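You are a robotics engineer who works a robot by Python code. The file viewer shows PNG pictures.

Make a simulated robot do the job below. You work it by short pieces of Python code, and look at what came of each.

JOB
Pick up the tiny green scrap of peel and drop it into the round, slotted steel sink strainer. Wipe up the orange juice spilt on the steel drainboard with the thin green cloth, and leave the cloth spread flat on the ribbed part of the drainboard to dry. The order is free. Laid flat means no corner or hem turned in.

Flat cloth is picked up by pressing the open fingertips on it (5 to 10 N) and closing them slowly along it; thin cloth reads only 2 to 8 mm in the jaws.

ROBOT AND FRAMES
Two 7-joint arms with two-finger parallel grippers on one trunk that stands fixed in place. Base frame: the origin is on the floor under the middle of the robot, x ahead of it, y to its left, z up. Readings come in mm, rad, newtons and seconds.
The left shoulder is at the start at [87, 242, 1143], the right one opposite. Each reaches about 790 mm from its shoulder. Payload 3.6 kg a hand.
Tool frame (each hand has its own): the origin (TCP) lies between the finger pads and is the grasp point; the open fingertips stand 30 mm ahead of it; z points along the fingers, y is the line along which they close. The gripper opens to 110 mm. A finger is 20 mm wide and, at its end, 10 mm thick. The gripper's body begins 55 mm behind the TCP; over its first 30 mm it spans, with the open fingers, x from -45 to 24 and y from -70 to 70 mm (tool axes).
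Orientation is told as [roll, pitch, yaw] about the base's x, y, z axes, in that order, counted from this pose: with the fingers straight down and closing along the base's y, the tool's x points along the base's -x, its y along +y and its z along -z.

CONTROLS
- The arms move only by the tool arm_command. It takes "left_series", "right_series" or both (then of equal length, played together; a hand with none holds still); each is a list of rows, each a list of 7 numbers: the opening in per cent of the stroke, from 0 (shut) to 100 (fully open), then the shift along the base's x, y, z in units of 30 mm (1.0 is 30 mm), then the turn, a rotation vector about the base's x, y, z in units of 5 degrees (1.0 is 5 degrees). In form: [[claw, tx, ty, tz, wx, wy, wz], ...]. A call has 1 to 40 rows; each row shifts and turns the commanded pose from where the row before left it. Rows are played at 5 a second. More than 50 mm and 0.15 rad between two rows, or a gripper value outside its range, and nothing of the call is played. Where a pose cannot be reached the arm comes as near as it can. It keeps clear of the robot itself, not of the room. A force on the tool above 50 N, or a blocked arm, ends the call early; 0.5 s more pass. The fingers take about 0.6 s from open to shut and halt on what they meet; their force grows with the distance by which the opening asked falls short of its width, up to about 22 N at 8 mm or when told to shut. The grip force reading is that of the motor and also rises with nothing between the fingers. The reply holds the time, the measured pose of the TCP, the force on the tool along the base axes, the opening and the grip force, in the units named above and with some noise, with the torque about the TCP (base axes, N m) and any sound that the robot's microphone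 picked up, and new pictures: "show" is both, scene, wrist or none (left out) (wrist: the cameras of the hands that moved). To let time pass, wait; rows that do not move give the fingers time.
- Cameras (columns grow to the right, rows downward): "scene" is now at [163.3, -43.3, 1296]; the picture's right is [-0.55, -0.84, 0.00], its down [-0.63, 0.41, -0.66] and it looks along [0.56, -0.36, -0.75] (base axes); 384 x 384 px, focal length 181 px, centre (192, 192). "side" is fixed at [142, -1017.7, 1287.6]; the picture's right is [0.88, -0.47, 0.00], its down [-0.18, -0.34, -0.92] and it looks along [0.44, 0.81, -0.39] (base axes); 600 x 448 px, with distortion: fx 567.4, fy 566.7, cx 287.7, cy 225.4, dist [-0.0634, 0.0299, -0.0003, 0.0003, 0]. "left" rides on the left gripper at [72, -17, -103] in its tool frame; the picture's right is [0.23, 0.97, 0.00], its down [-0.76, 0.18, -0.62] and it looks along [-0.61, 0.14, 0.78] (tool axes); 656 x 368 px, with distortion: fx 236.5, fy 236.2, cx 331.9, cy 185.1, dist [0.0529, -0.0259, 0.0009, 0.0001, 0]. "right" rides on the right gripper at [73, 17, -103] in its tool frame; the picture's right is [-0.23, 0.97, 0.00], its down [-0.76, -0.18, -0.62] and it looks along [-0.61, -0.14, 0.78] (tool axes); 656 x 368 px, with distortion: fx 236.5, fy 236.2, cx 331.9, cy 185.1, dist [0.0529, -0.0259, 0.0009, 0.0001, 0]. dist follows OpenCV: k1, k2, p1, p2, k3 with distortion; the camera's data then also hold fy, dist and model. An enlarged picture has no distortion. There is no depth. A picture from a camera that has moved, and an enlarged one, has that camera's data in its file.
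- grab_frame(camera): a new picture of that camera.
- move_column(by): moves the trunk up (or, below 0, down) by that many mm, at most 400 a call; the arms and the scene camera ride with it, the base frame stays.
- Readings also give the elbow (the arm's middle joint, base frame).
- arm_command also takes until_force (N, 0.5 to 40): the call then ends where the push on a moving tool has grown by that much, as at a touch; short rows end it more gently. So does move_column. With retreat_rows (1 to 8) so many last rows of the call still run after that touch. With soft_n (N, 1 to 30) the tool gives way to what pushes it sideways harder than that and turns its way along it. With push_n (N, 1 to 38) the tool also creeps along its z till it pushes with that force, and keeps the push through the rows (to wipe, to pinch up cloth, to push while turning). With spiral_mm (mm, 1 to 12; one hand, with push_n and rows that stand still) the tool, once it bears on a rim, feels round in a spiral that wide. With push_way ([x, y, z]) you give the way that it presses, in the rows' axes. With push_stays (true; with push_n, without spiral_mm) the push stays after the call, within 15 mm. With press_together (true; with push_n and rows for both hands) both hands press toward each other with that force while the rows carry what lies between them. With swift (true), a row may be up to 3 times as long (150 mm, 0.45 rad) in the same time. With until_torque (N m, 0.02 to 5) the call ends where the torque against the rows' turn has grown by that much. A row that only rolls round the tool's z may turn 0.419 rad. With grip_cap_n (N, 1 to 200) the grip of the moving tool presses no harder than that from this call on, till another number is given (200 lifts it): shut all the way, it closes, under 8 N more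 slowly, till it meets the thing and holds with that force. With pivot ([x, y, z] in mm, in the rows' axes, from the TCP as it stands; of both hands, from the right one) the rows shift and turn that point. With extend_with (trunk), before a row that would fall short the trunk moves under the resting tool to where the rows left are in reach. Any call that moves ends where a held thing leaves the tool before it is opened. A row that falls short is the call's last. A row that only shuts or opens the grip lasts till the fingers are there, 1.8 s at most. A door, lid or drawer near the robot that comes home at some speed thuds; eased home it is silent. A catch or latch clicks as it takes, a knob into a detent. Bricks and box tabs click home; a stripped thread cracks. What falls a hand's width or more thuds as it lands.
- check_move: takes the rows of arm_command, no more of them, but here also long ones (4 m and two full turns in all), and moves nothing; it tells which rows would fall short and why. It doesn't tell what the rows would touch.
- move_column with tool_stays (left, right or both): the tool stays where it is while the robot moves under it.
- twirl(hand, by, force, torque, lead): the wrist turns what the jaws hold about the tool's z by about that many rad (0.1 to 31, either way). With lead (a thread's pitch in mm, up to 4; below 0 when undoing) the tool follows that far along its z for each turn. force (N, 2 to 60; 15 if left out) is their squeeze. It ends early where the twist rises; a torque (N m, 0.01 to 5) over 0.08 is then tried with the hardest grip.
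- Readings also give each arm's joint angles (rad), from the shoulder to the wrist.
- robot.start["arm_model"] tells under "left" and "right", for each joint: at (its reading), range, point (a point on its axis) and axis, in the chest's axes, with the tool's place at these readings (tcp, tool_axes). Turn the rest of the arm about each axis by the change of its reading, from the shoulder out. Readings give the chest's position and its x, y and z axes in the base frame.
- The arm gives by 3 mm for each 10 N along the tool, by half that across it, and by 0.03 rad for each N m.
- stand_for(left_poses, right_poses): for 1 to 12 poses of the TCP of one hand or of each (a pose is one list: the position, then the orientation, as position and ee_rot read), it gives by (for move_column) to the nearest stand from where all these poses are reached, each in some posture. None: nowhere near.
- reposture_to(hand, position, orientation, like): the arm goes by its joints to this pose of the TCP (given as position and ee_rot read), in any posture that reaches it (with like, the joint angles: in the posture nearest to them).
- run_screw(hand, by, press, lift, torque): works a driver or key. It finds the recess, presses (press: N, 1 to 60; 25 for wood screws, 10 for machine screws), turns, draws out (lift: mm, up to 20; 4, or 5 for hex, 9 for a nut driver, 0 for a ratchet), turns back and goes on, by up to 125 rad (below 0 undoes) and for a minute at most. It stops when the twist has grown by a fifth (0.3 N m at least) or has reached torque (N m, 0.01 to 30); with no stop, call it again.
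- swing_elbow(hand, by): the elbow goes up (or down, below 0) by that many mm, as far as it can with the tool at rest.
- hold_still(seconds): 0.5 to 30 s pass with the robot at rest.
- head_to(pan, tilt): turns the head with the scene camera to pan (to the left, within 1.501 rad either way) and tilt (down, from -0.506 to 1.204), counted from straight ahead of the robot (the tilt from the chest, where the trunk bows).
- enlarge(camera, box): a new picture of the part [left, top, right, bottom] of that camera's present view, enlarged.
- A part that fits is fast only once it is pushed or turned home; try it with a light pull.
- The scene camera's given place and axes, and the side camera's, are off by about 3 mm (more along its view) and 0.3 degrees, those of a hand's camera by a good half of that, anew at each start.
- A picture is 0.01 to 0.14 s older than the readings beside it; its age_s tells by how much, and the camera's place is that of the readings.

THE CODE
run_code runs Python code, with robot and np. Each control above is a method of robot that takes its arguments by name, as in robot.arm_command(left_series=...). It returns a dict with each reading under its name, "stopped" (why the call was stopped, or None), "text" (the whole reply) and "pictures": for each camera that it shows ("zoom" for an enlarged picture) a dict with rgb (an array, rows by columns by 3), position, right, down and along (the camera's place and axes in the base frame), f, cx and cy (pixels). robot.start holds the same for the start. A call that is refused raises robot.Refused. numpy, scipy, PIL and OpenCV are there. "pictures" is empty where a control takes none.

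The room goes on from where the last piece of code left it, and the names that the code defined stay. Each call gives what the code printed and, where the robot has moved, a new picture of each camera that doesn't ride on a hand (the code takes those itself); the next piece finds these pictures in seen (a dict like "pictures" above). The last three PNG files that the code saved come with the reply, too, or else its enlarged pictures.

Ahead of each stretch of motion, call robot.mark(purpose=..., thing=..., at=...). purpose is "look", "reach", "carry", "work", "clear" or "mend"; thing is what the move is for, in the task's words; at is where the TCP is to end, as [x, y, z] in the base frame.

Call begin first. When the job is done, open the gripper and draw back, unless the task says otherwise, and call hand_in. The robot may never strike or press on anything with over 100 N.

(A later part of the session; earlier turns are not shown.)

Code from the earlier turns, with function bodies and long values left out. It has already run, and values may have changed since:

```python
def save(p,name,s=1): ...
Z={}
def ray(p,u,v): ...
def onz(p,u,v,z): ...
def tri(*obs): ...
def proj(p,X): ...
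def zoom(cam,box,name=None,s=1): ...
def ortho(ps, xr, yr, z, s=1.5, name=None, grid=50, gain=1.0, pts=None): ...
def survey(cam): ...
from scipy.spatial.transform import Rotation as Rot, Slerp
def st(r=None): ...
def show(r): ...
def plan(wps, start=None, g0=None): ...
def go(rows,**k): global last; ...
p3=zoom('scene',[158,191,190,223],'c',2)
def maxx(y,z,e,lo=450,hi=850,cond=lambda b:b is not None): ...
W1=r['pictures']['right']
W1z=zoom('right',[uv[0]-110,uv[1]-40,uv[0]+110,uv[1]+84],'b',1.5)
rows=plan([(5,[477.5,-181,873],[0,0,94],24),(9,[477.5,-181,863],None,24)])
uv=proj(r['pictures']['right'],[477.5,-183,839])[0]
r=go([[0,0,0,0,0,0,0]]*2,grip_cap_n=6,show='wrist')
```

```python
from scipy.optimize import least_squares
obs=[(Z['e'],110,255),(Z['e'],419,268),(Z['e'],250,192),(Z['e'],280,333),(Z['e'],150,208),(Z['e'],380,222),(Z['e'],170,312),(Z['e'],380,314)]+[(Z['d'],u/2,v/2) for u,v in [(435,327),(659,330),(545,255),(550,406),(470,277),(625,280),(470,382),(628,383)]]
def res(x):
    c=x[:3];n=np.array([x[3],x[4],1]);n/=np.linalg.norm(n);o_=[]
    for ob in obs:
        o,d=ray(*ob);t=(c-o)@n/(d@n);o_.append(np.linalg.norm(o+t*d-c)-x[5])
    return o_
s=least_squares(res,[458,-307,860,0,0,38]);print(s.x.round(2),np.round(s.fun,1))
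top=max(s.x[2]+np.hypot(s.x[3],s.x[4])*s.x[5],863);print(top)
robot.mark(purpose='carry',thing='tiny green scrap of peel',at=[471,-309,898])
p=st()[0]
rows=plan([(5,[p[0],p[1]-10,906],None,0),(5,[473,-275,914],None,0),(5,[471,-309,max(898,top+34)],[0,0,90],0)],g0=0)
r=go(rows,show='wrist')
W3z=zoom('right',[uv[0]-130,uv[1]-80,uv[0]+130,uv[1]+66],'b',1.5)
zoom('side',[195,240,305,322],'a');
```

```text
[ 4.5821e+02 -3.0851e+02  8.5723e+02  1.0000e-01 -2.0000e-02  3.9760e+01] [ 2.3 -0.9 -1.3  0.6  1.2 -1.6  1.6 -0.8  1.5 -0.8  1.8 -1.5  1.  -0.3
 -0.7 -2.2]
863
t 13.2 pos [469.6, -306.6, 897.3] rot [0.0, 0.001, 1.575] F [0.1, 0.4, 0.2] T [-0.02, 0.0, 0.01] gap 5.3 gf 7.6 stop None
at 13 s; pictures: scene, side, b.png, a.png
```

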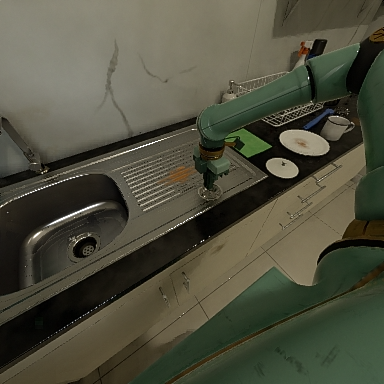

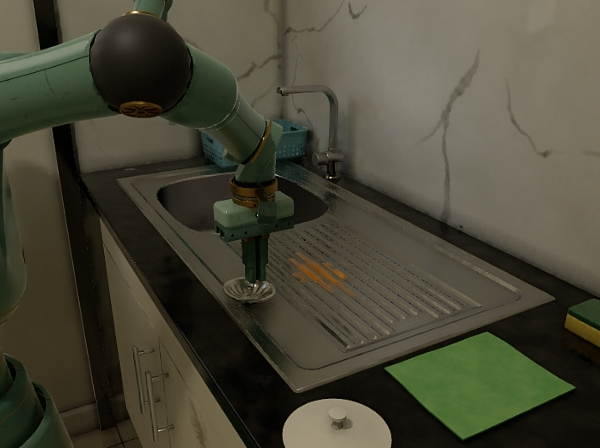

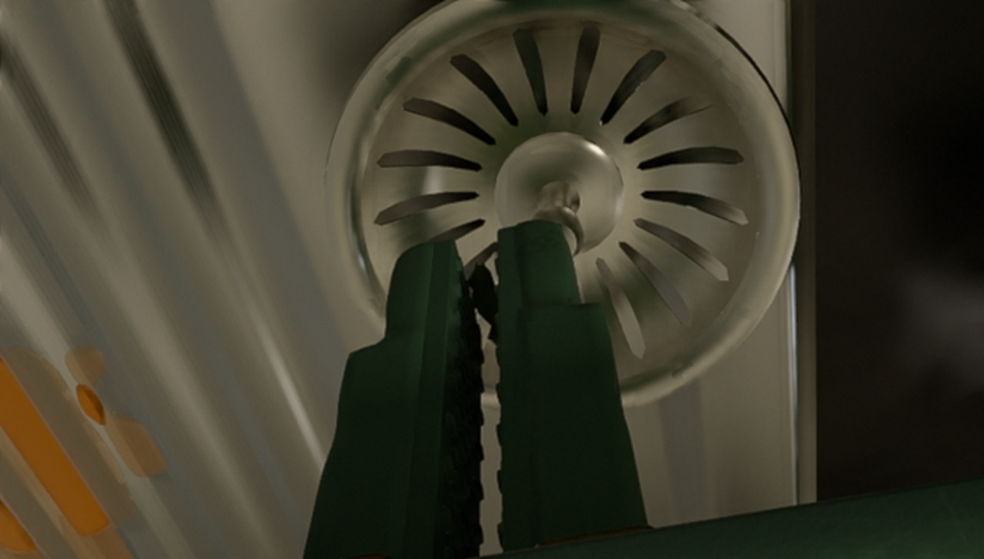

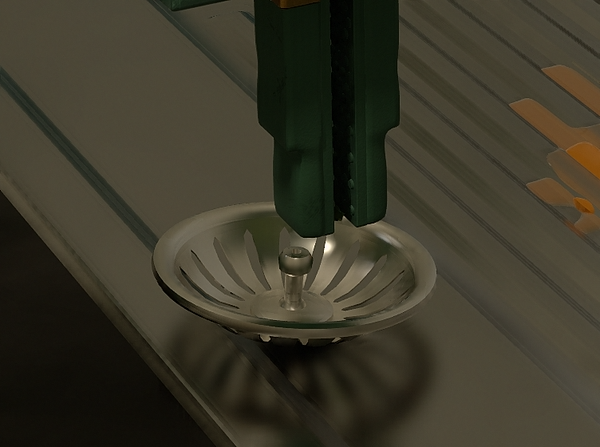

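```python
robot.mark(purpose='clear',thing='tiny green scrap of peel',at=[470,-307,898])
r=go([[15,0,0,0,0,0,0],[22,0,0,0,0,0,0]],show='wrist');print(r['text'])
W3z=zoom('right',[uv[0]-130,uv[1]-80,uv[0]+130,uv[1]+66],'b',1.5)
zoom('side',[195,240,305,322],'a');
```

```text
t 14.2 pos [469.0, -308.7, 898.4] rot [0.002, 0.001, 1.575] F [0.8, -0.5, 0.9] T [0.01, -0.01, -0.02] gap 24.6 gf 0.1 stop None
clock: 14.2
left_position: [532.6, 354.4, 1086.2]
left_ee_rot: [0.0, 0.001, 0.0]
left_ft_force: [0.0, 0.4, -0.1]
left_mean force: [-0.12, 0.0, -0.26]
left_torque: [-0.04, 0.0, 0.04]
left_finger_gap: 110.1
left_grasp_force: 0.1
left_joint angles: [1.733, -0.408, 1.098, 1.503, 0.426, 2.759, 0.864]
left_elbow: [381.5, 141.1, 1148.2]
right_position: [469.0, -308.7, 898.4]
right_ee_rot: [0.002, 0.001, 1.575]
right_ft_force: [0.8, -0.5, 0.9]
right_mean force: [-0.05, 0.02, 0.07]
right_torque: [0.01, -0.01, -0.02]
right_finger_gap: 24.6
right_grasp_force: 0.1
right_joint angles: [-0.888, 2.224, 0.728, 1.918, 2.077, -1.262, -0.389]
right_elbow: [281.1, -478.9, 1222.4]
right joints allow a turn about the tool's z of: [3.665, -2.618]
trunk travel left (down, up): [-259.0, 504.0]
chest position: [67.5, 0.5, 1148.1]
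chest axes: [[0.9826, 0.0, -0.1856], [0.0, 1.0, 0.0001], [0.1856, -0.0001, 0.9826]]
head pan, tilt: [-0.578, 0.845]
at 14 s; pictures: scene, side, b.png, a.png
```

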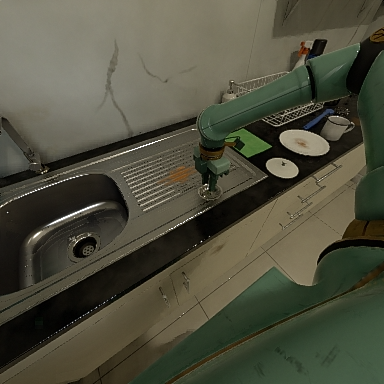

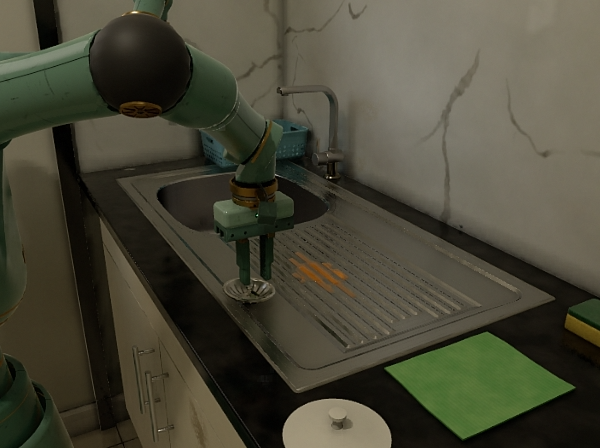

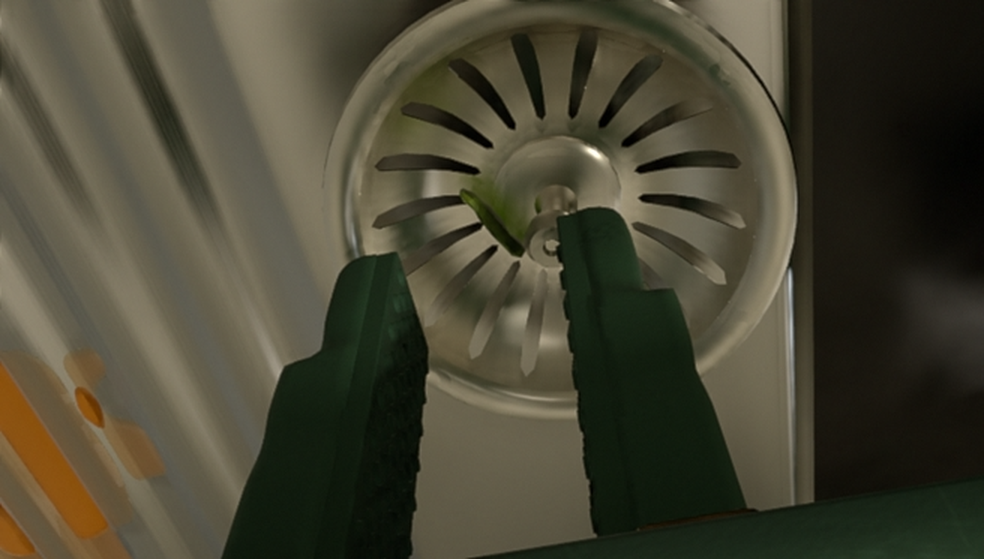

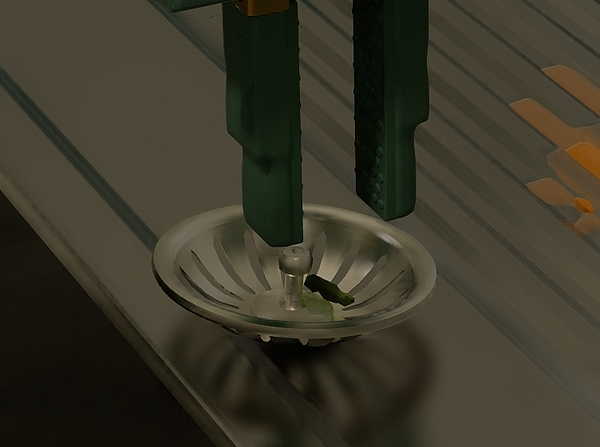

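```python
robot.mark(purpose='reach',thing='thin green cloth',at=[622,-591,872])
rows=plan([(3,[474,-315,928],[0,0,84],28),(13,[545,-480,945],[0,0,0],44)])
print(np.abs(np.array(rows)).max(0));c=robot.check_move(right_series=rows)['text'];print(c)
if 'every row' in c:
    r=go(rows,grip_cap_n=200)
    last=r=robot.move_column(by=-190,tool_stays='both');print(r['text'])
    W4=robot.grab_frame(camera='right')['pictures']['right'];save(W4,'a.png',1.5)
```

```text
[4.00000000e+01 2.54285337e-01 6.07385609e-01 4.54707748e-01
 5.14263156e-03 1.12152574e-02 1.80126651e+00]
every row is in reach
Traceback (most recent call last):
  File "code13", line 6, in <module>
    r=go(rows,grip_cap_n=200)
  File "code4", line 25, in go
    last=robot.arm_command(right_series=rows,**k);show(last);return last
Refused: row 8 steps farther than a row can; nothing moved
at 14 s; pictures: scene, side
```

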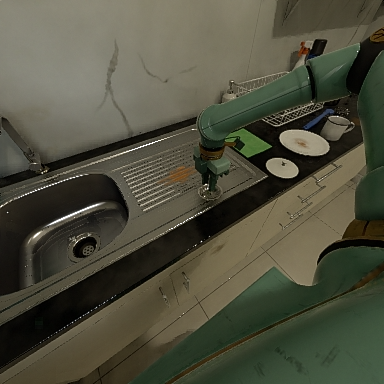

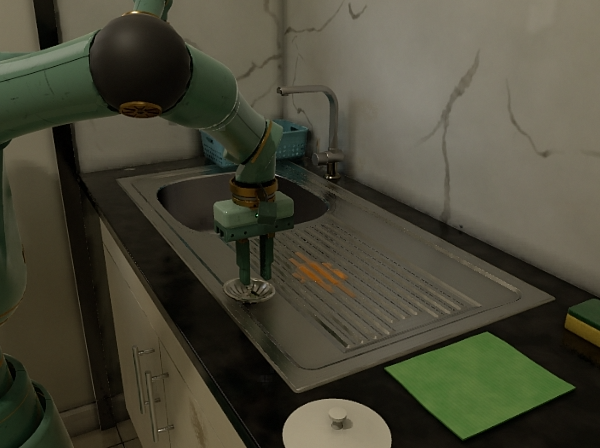

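```python
rows=plan([(3,[474,-315,928],[0,0,82],28),(14,[545,-480,945],[0,0,0],44)])
print(np.abs(np.array(rows)).max(0));c=robot.check_move(right_series=rows)['text'];print(c)
if 'every row' in c:
    r=go(rows,grip_cap_n=200)
    last=r=robot.move_column(by=-190,tool_stays='both');print(r['text'])
    W4=robot.grab_frame(camera='right')['pictures']['right'];save(W4,'a.png',1.5)
```

```text
[4.00000000e+01 2.36072075e-01 5.63670858e-01 4.55799617e-01
 4.98753601e-03 1.12858707e-02 1.60004041e+00]
every row is in reach
t 17.9 pos [545.8, -478.8, 945.1] rot [-0.001, 0.0, -0.008] F [0.4, 0.2, -0.7] T [-0.01, 0.0, -0.02] gap 43.5 gf 0.1 stop None
clock: 19.1
left_position: [531.7, 355.3, 1087.3]
left_ee_rot: [0.0, -0.001, 0.0]
left_ft_force: [-0.4, 0.3, 0.3]
left_torque: [0.01, -0.02, -0.01]
left_finger_gap: 110.1
left_grasp_force: 0.0
left_joint angles: [1.833, -0.408, 1.098, 1.506, 0.25, 2.876, 0.721]
left_elbow: [392.4, 142.6, 1139.8]
left hand out of reach, approached as far as the arm can: row 1
right_position: [546.0, -478.8, 945.5]
right_ee_rot: [-0.001, -0.002, -0.008]
right_ft_force: [0.2, 0.6, -0.6]
right_torque: [-0.01, 0.01, -0.01]
right_finger_gap: 43.5
right_grasp_force: 0.0
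right_joint angles: [-0.658, 2.236, 0.463, 1.337, 2.531, -1.424, 0.508]
right_elbow: [266.6, -479.9, 1222.9]
trunk travel left (down, up): [-231.0, 532.0]
chest position: [78.1, -0.6, 1119.7]
chest axes: [[0.9764, 0.0, -0.2159], [0.0, 1.0, 0.0001], [0.2159, -0.0001, 0.9764]]
head pan, tilt: [-0.578, 0.845]
at 19 s; pictures: scene, side, a.png
```

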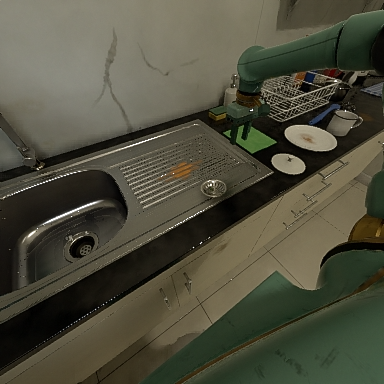

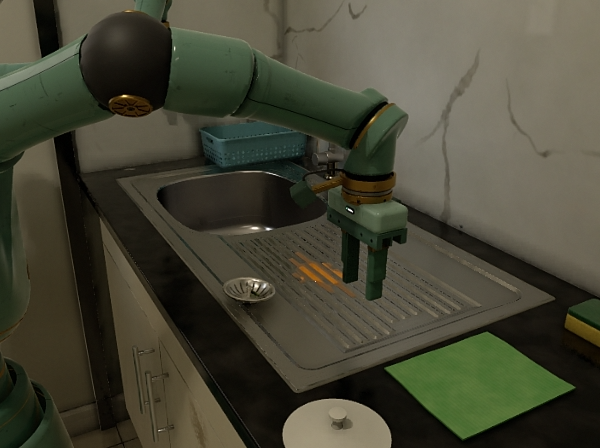

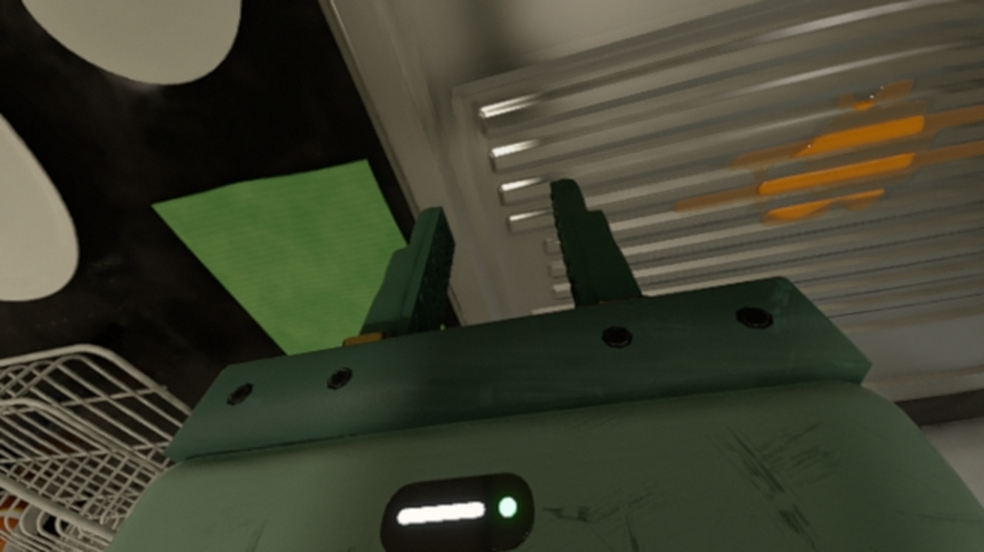

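```python
AM=robot.start['arm_model']
def fk(side,q,chest):
    m=AM[side];R=np.eye(3);t=np.zeros(3);pts=[]
    for i in range(7):
        p=np.array(m['point'][i]);a=np.array(m['axis'][i]);a=a/np.linalg.norm(a)
        pts.append(R@p+t)
        Ri=Rot.from_rotvec(a*(q[i]-m['at'][i])).as_matrix()
        t=R@(p-Ri@p)+t;R=R@Ri
    cp,C=chest
    return C@(R@np.array(m['tcp'])+t)+cp,C@R@np.array(m['tool_axes']).T,np.array(pts)@C.T+cp
def chest_of(r): return np.array(r['chest position']),np.array(r['chest axes']).T
def chest_at(dz):
    a=0.2176+(-dz)*0.0305/28;return np.array([78.1+(-dz)*10.4/28,0,1119.7+dz]),Rot.from_euler('y',a).as_matrix()
for s_ in ('left','right'):
    P,R,pts=fk(s_,last[s_+'_joint angles'],chest_of(last));print(s_,P.round(),pts.round())
R0=np.diag([-1.,1,-1])
def ik(side,q0,P,e,chest,w=3):
    rg=np.array(AM[side]['range']);Rt=Rot.from_euler('xyz',e,degrees=True).as_matrix()@R0
    q0=np.clip(q0,rg[:,0]+1e-4,rg[:,1]-1e-4)
    def f(q):
        p,R,_=fk(side,q,chest);return np.r_[p-P,300*Rot.from_matrix(R@Rt.T).as_rotvec(),w*(q-q0)]
    s=least_squares(f,q0,bounds=(rg[:,0],rg[:,1]));return s.x,np.linalg.norm(s.fun[:3]),np.linalg.norm(s.fun[3:6])/300
q=np.array(last['left_joint angles'])
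for dz in (-30,-60,-90,-120,-150):
    q,e1,e2=ik('left',q,np.array(last['left_position'])+[0,0,dz],[0,0,0],chest_at(dz));print(dz,q.round(2),round(e1,1),round(e2,3),fk('left',q,chest_at(dz))[2][3].round(),'rigid',fk('left',last['left_joint angles'],chest_at(dz))[0].round())
q=np.array(last['right_joint angles'])
for dz in (0,-30,-60,-90,-120,-150):
    q_,e1,e2=ik('right',q,np.array([622,-591,870]),[0,0,0],chest_at(dz));print(dz,q_.round(2),round(e1,1),round(e2,3),fk('right',q_,chest_at(dz))[2][3].round())
print(robot.check_move(right_series=plan([(10,[622,-591,870],[0,0,0],44)]))['text'])
L=robot.grab_frame(camera='left')['pictures']['left']
ortho([L],(250,900),(-100,700),840,1.2,'a',gain=1.5)
print(tri((L,455/1.5,243/1.5),(robot.start['pictures']['side'],222,168)))
print(onz(W4,367/1.5,160/1.5,842.5),onz(W4,152/1.5,205/1.5,842.5))
print(tri((W4,367/1.5,160/1.5),(Z['c'],60,229),(Z['b'],311,106)),tri((W4,152/1.5,205/1.5),(Z['c'],254,406),(Z['b'],366,81)))
```

```text
left [ 532.  355. 1089.] [[  97.  173. 1116.]
 [  97.  241. 1116.]
 [ 183.  204. 1120.]
 [ 393.  141. 1142.]
 [ 455.  201. 1186.]
 [ 532.  356. 1279.]
 [ 532.  356. 1224.]]
right [ 546. -479.  947.] [[  97. -174. 1116.]
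 [  97. -242. 1116.]
 [ 141. -316. 1153.]
 [ 269. -480. 1226.]
 [ 363. -496. 1207.]
 [ 545. -479. 1137.]
 [ 545. -479. 1082.]]
-30 [ 1.87 -0.4   1.11  1.53  0.24  2.86  0.7 ] 8.4 0.006 [ 404.  144. 1113.] rigid [ 542.  356. 1044.]
-60 [ 1.91 -0.4   1.11  1.56  0.22  2.86  0.66] 13.3 0.009 [ 415.  144. 1083.] rigid [551. 356. 999.]
-90 [ 1.94 -0.4   1.11  1.59  0.2   2.86  0.62] 18.0 0.012 [ 426.  144. 1054.] rigid [560. 356. 954.]
-120 [ 1.98 -0.4   1.11  1.63  0.18  2.86  0.58] 22.2 0.015 [ 437.  144. 1024.] rigid [568. 356. 910.]
-150 [ 2.01 -0.4   1.11  1.67  0.15  2.86  0.53] 25.9 0.017 [448. 144. 994.] rigid [576. 356. 865.]
0 [-1.15  2.4   0.49  0.59  2.86 -1.4   0.  ] 30.4 0.064 [ 337. -442. 1138.]
-30 [-1.15  2.41  0.61  0.45  2.86 -1.58  0.03] 17.3 0.037 [ 352. -438. 1102.]
-60 [-1.15  2.44  0.73  0.29  2.86 -1.76  0.05] 7.4 0.016 [ 370. -429. 1067.]
-90 [-1.07  2.43  0.76  0.26  2.86 -1.87  0.08] 1.5 0.003 [ 380. -429. 1049.]
-120 [-0.88  2.37  0.68  0.45  2.85 -1.86  0.14] 0.3 0.001 [ 371. -446. 1052.]
-150 [-0.73  2.34  0.64  0.55  2.84 -1.9   0.2 ] 0.2 0.001 [ 367. -454. 1044.]
right hand would fall short: row 7, 8, 9 (row 7: joint 1, 5 at its end (1 is at the shoulder); short by 11.0 mm and 0.0 rad; the last pose is in reach with the trunk moved by -100.0 mm; with extend_with the robot looks for a place from which the rows are in reach)
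(array([680.4, 342. , 848.3]), [4.0, 4.0])
[ 529.16796942 -554.47165384  842.5       ] [ 525.30446223 -697.83693357  842.5       ]
(array([ 532. , -554.1,  843. ]), [2.9, 1.2, 3.6]) (array([ 528.7, -695.9,  844.4]), [3.8, 1.3, 4.5])
at 19 s; pictures: scene, side, a.png
```

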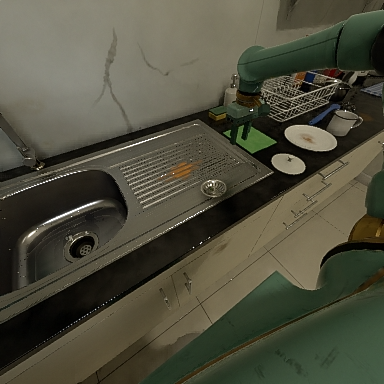

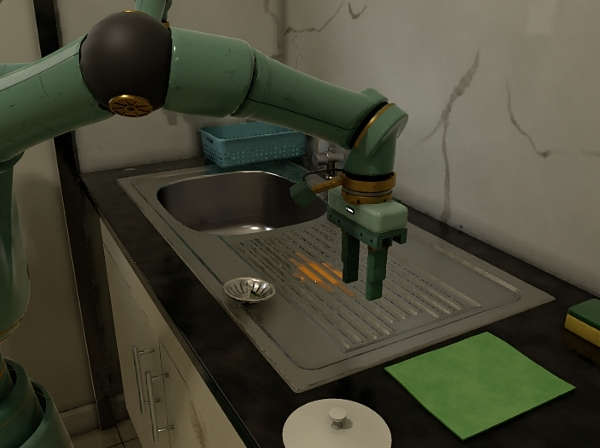

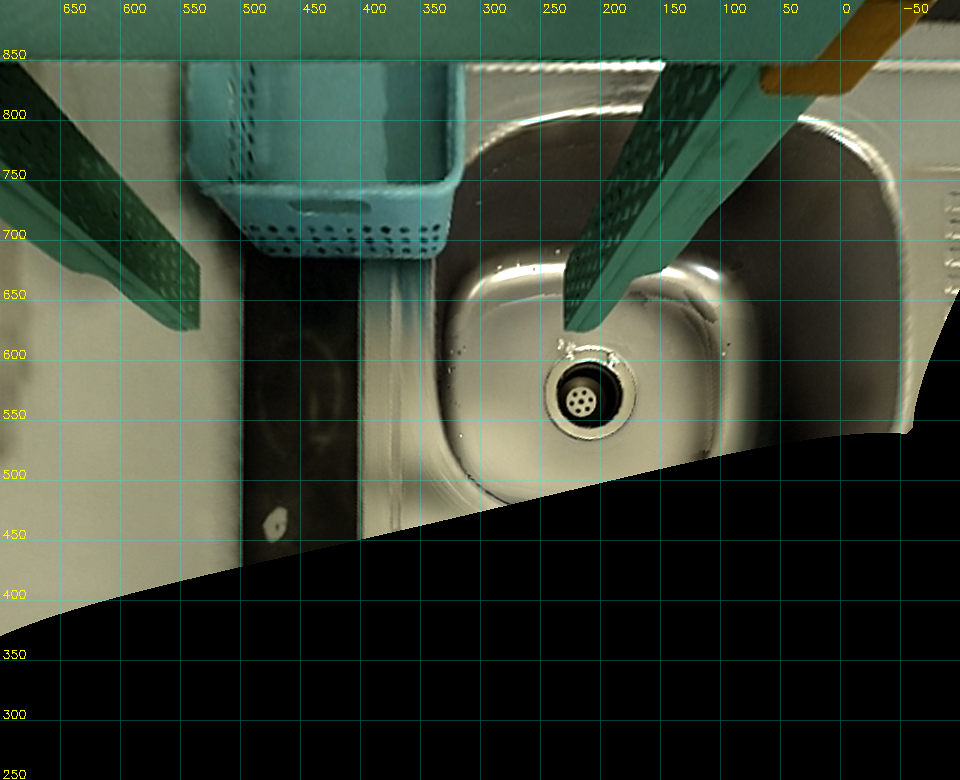

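```python
last=r=robot.move_column(by=-120,tool_stays='right');print(r['text'])
print(robot.check_move(right_series=plan([(10,[620,-591,868],[0,0,0],44)]))['text'])
```

```text
clock: 21.6
left_position: [572.6, 357.1, 899.8]
left_ee_rot: [-0.003, 0.15, 0.0]
left_ft_force: [-0.3, -0.5, -0.1]
left_torque: [0.0, -0.01, -0.02]
left_finger_gap: 110.1
left_grasp_force: 0.1
left_joint angles: [1.854, -0.412, 1.11, 1.513, 0.251, 2.854, 0.731]
left_elbow: [448.0, 140.6, 976.3]
right_position: [547.0, -479.2, 946.2]
right_ee_rot: [-0.001, -0.002, -0.008]
right_ft_force: [-0.8, 0.1, -0.7]
right_torque: [0.01, -0.02, 0.02]
right_finger_gap: 43.5
right_grasp_force: 0.0
right_joint angles: [-0.08, 2.178, 0.377, 1.477, 2.677, -1.787, 0.696]
right_elbow: [258.0, -491.1, 1146.9]
trunk travel left (down, up): [-111.0, 652.0]
chest position: [132.6, 0.6, 996.9]
chest axes: [[0.9312, 0.0, -0.3645], [0.0001, 1.0, 0.0001], [0.3645, -0.0001, 0.9312]]
head pan, tilt: [-0.578, 0.845]
the left hand was carried 41.0 mm aside
every row is in reach
at 22 s; pictures: scene, side
```

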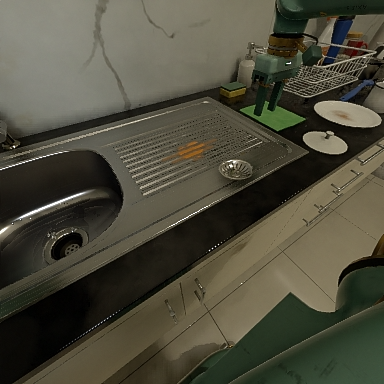

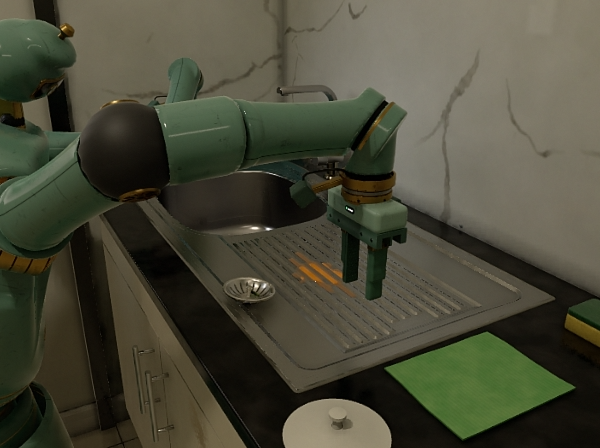

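```python
rows=plan([(5,[604,-566,918],[0,0,-1],44),(4,[619,-591,882],[0,0,-1.5],44)])
r=go(rows,show='wrist');print(r['right_joint angles'],r['left_position'])
W5=r['pictures']['right'];save(W5,'a.png',1.5)
ortho([W5],(500,740),(-740,-480),842.5,3,'b',gain=1.5,pts=[st()[0]+[0,d,0] for d in (-32,-22,22,32)])
zoom('side',[370,270,600,442],'c');
```

```text
t 23.8 pos [618.0, -591.6, 880.3] rot [0.001, 0.002, -0.02] F [-0.4, -0.8, -0.3] T [-0.03, 0.01, 0.0] gap 43.5 gf 0.0 stop None
[-0.78, 2.271, 0.833, 0.618, 2.665, -1.897, 0.274] [574.7, 357.0, 900.2]
at 24 s; pictures: scene, side, a.png, b.png, c.png
```

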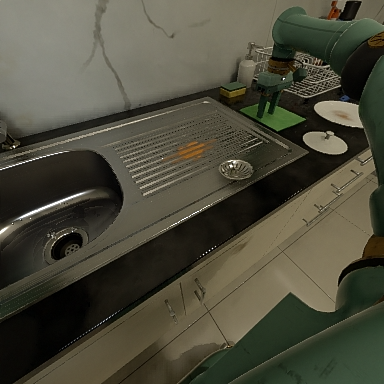

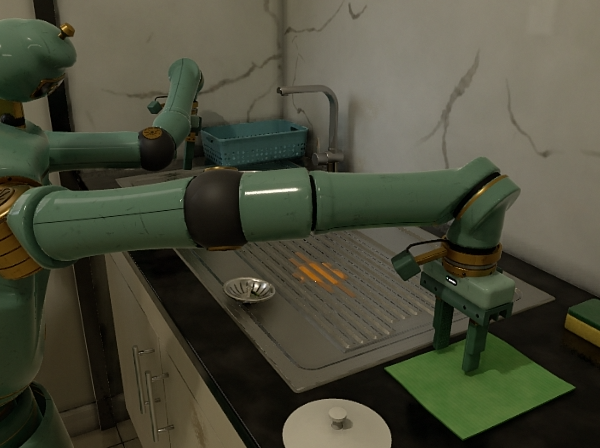

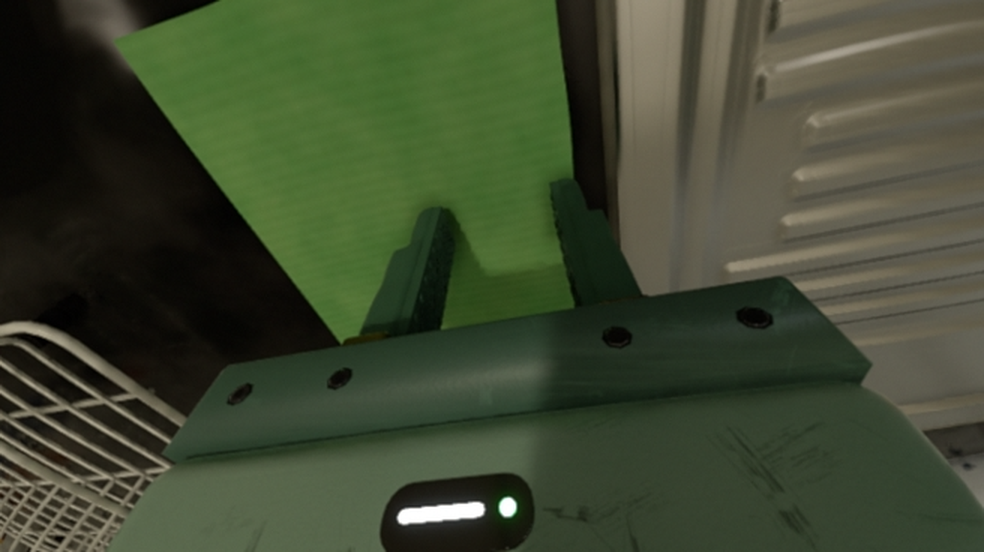

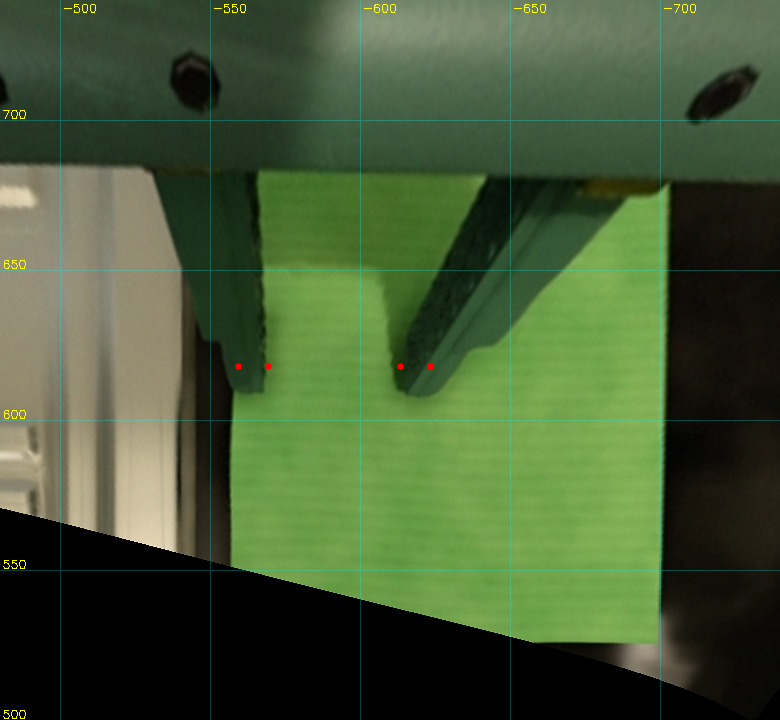

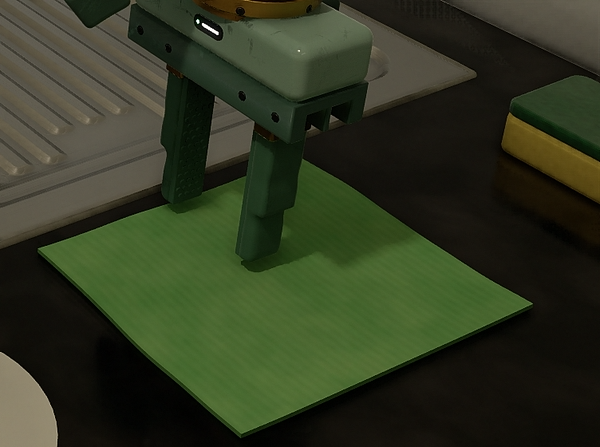

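```python
p=st()[0]
r=go(plan([(2,p+[1,-2,-5],None,44),(6,p+[1,-2,-14],None,44)],g0=44),until_force=4)
if r['stopped']:
    rows=[[40,0,0,0,0,0,0]]*2+[[g/1.1,0,0,0,0,0,0] for g in (40,36,32,28,24,20,16,12,8,4,0,0)]
    r=go(rows,push_n=7,show='wrist');print(r['text'])
    save(r['pictures']['right'],'a.png',1.5)
zoom('side',[370,270,600,442],'c',1.5);
u=proj(robot.grab_frame(camera='scene')['pictures']['scene'],[620,-600,850])[0];zoom('scene',[u[0]-40,u[1]-40,u[0]+40,u[1]+40],'b',2);
```

```text
t 25.4 pos [619.9, -593.6, 873.4] rot [-0.001, 0.0, -0.02] F [0.3, 1.0, 1.7] T [-0.01, -0.02, -0.01] gap 43.5 gf 0.0 stop stopped in row 6 (right hand): the force on the tool changed by as much as was asked; the commanded pose now lies on the row's line, as far along as the tool got
t 29.1 pos [619.1, -593.6, 874.0] rot [-0.004, -0.004, -0.022] F [-0.4, 0.4, 6.3] T [0.01, -0.01, 0.03] gap 4.7 gf 22.1 stop None
clock: 29.1
left_position: [573.7, 356.3, 900.5]
left_ee_rot: [-0.005, 0.15, 0.0]
left_ft_force: [0.5, -0.8, 0.2]
left_mean force: [-0.06, 0.06, 0.03]
left_torque: [0.03, -0.04, 0.01]
left_finger_gap: 110.1
left_grasp_force: 0.1
left_joint angles: [1.85, -0.41, 1.11, 1.511, 0.255, 2.854, 0.733]
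left_elbow: [448.0, 140.6, 976.3]
right_position: [619.1, -593.6, 874.0]
right_ee_rot: [-0.004, -0.004, -0.022]
right_ft_force: [-0.4, 0.4, 6.3]
right_mean force: [0.11, -0.14, 6.43]
right_torque: [0.01, -0.01, 0.03]
right_finger_gap: 4.7
right_grasp_force: 22.1
right_joint angles: [-0.799, 2.271, 0.831, 0.613, 2.655, -1.869, 0.255]
right_elbow: [356.5, -466.8, 1056.6]
right joints allow a turn about the tool's z of: [2.793, -3.316]
trunk travel left (down, up): [-111.0, 652.0]
chest position: [132.3, 1.1, 997.4]
chest axes: [[0.9315, 0.0, -0.3638], [-0.0001, 1.0, -0.0004], [0.3638, 0.0004, 0.9315]]
head pan, tilt: [-0.578, 0.845]
at 29 s; pictures: scene, side, a.png, c.png, b.png
```

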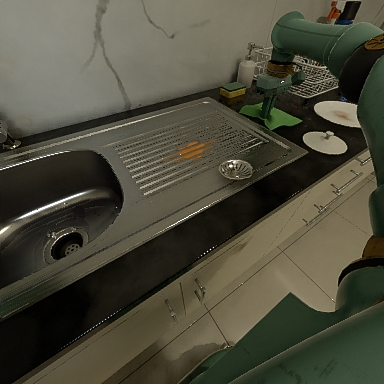

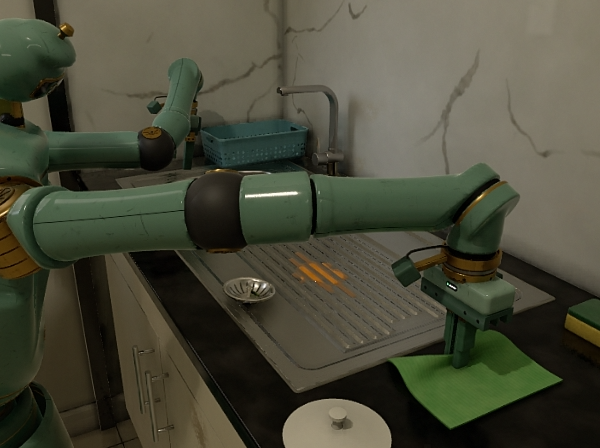

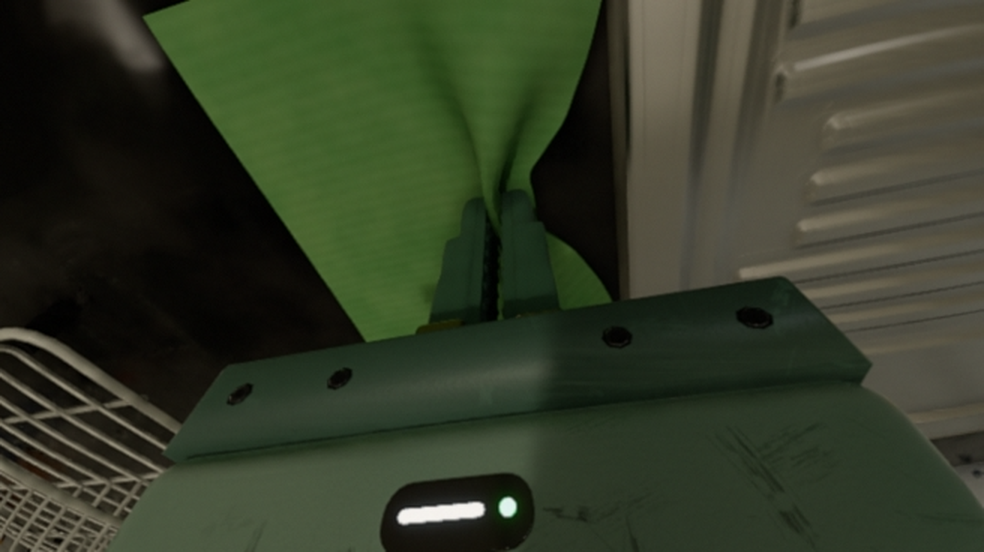

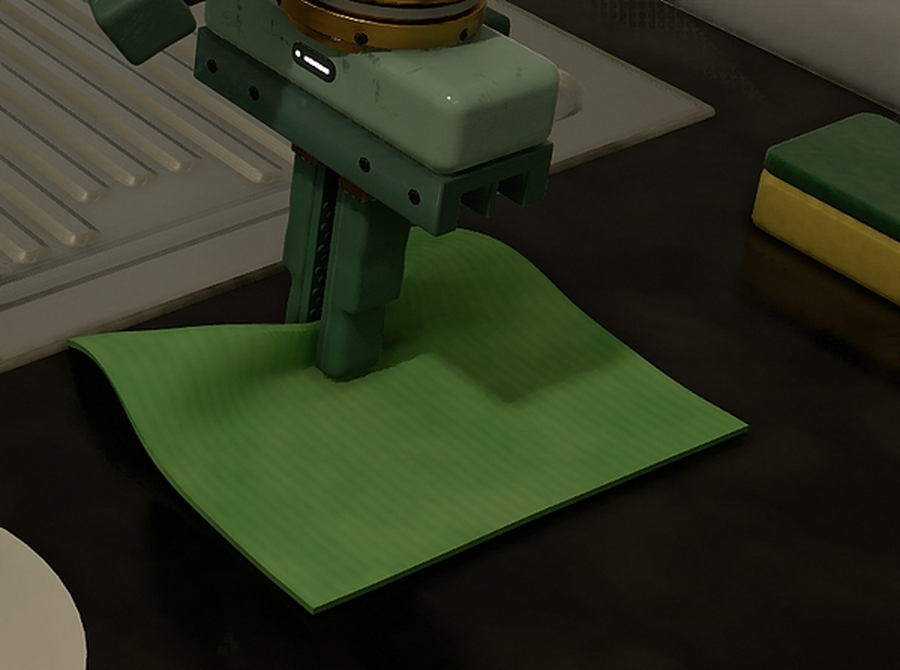

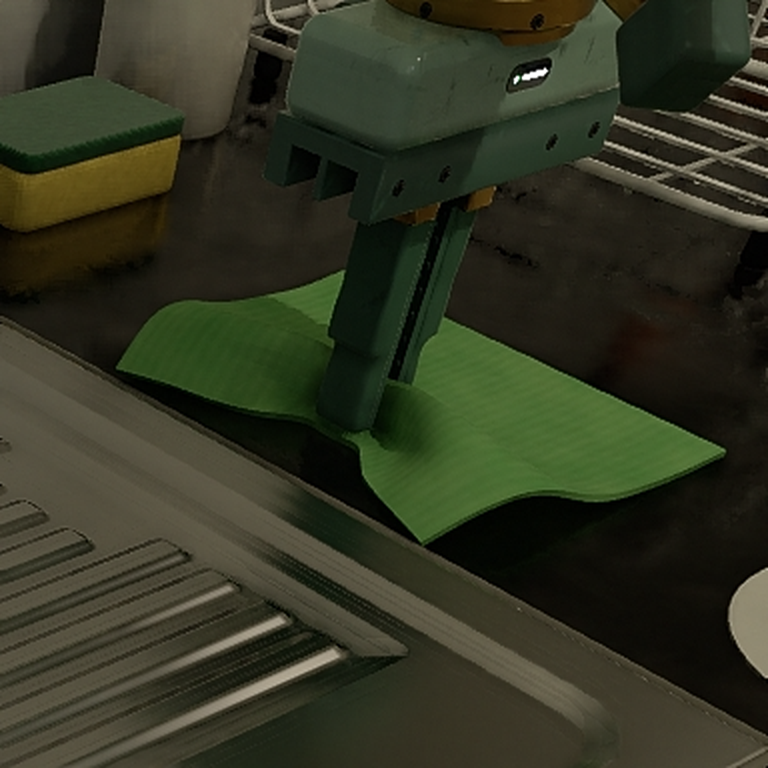

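```python
def views(c,w=130,z=None,wrist=True):
    c=np.array(c,float);out={}
    for cam,nm in (('side','a'),('scene','b')):
        f=robot.grab_frame(camera=cam)['pictures'][cam]
        u=proj(f,c)[0];h=w*f['f']/((c-f['position'])@f['along'])
        H,W=f['rgb'].shape[:2];hv=h*H/W
        u=[np.clip(u[0],h,W-h),np.clip(u[1],hv,H-hv)]
        out[cam]=zoom(cam,[u[0]-h,u[1]-hv,u[0]+h,u[1]+hv],nm,1.5 if cam=='side' else 2)
    if wrist:
        out['right']=robot.grab_frame(camera='right')['pictures']['right'];save(out['right'],'c.png',1.5)
    return out
robot.mark(purpose='carry',thing='thin green cloth',at=[608,-395,870])
p=st()[0]
r=go(plan([(6,p+[-1,8,36],None,0)],g0=0))
V=views([620,-600,860])
```

```text
t 30.7 pos [618.5, -585.3, 908.1] rot [-0.006, -0.002, -0.022] F [1.0, -0.6, 0.5] T [-0.02, 0.02, 0.01] gap 4.6 gf 21.7 stop None
at 31 s; pictures: scene, side, a.png, b.png, c.png
```

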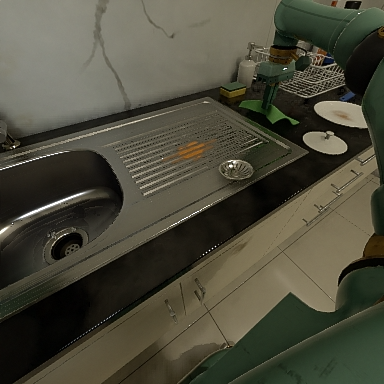

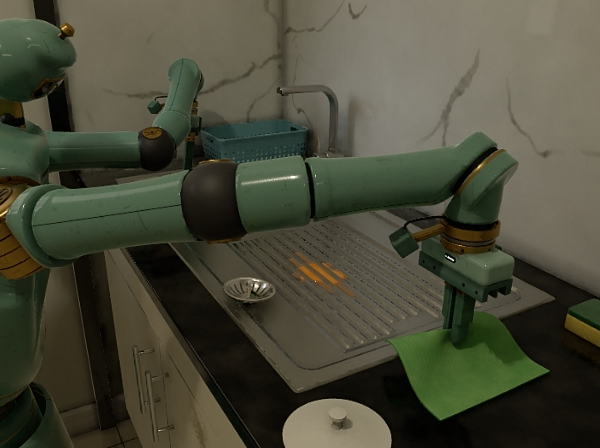

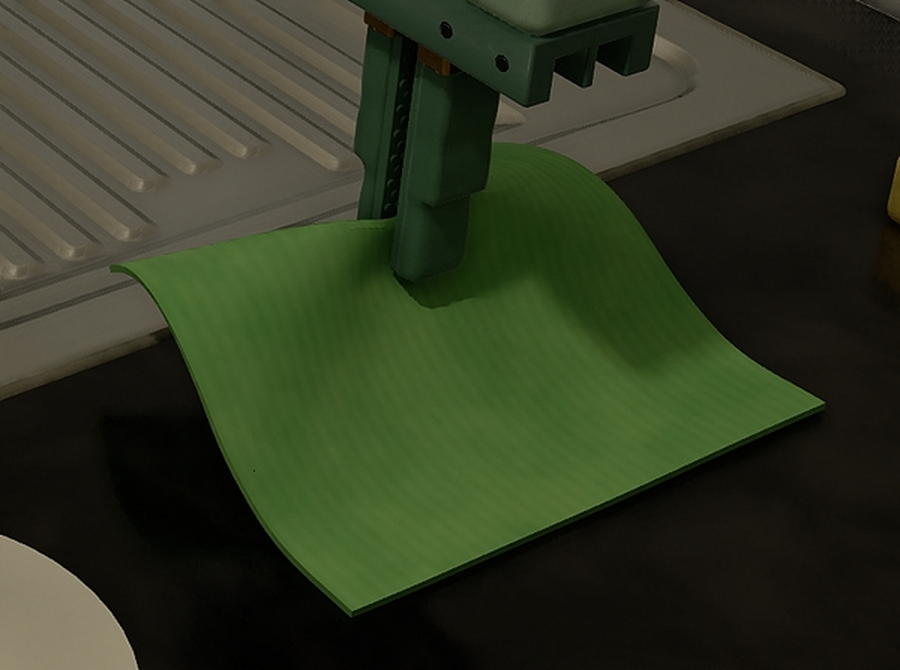

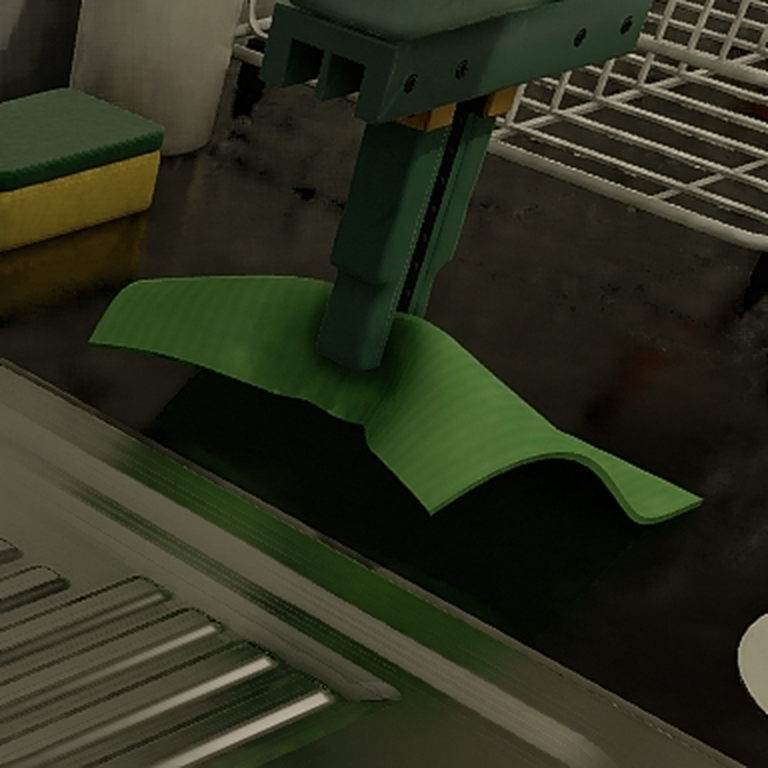

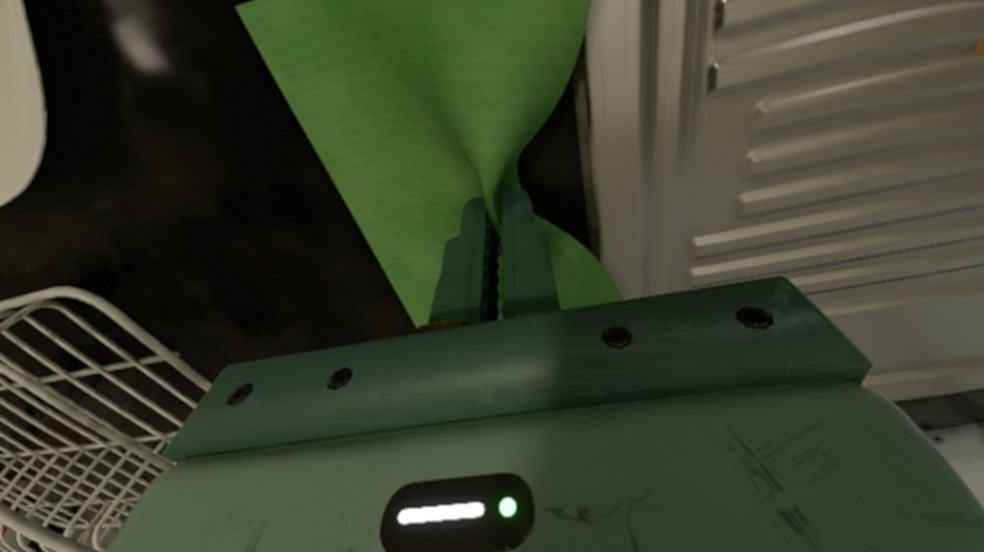

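```python
rows=plan([(6,[614,-490,908],[0,0,-0.5],0),(7,[609,-396,886],[0,0,0],0)],g0=0)
print(robot.check_move(right_series=rows+[[0,0,0,-0.6,0,0,0],[0,0,4.5,0,0,0,0],[0,0,4.5,0,0,0,0]])['text'])
r=go(rows)
V=views([610,-410,850])
```

```text
right hand would fall short: row 16 (row 16: joint 2 at its end (1 is at the shoulder); short by 44.0 mm and 0.0 rad; another posture of the arm reaches the last pose; with extend_with the robot looks for a place from which the rows are in reach)
t 33.5 pos [610.6, -395.5, 885.0] rot [0.001, 0.0, -0.005] F [0.1, -0.6, 0.0] T [0.0, -0.04, 0.03] gap 4.6 gf 22.0 stop None
at 34 s; pictures: scene, side, a.png, b.png, c.png
```

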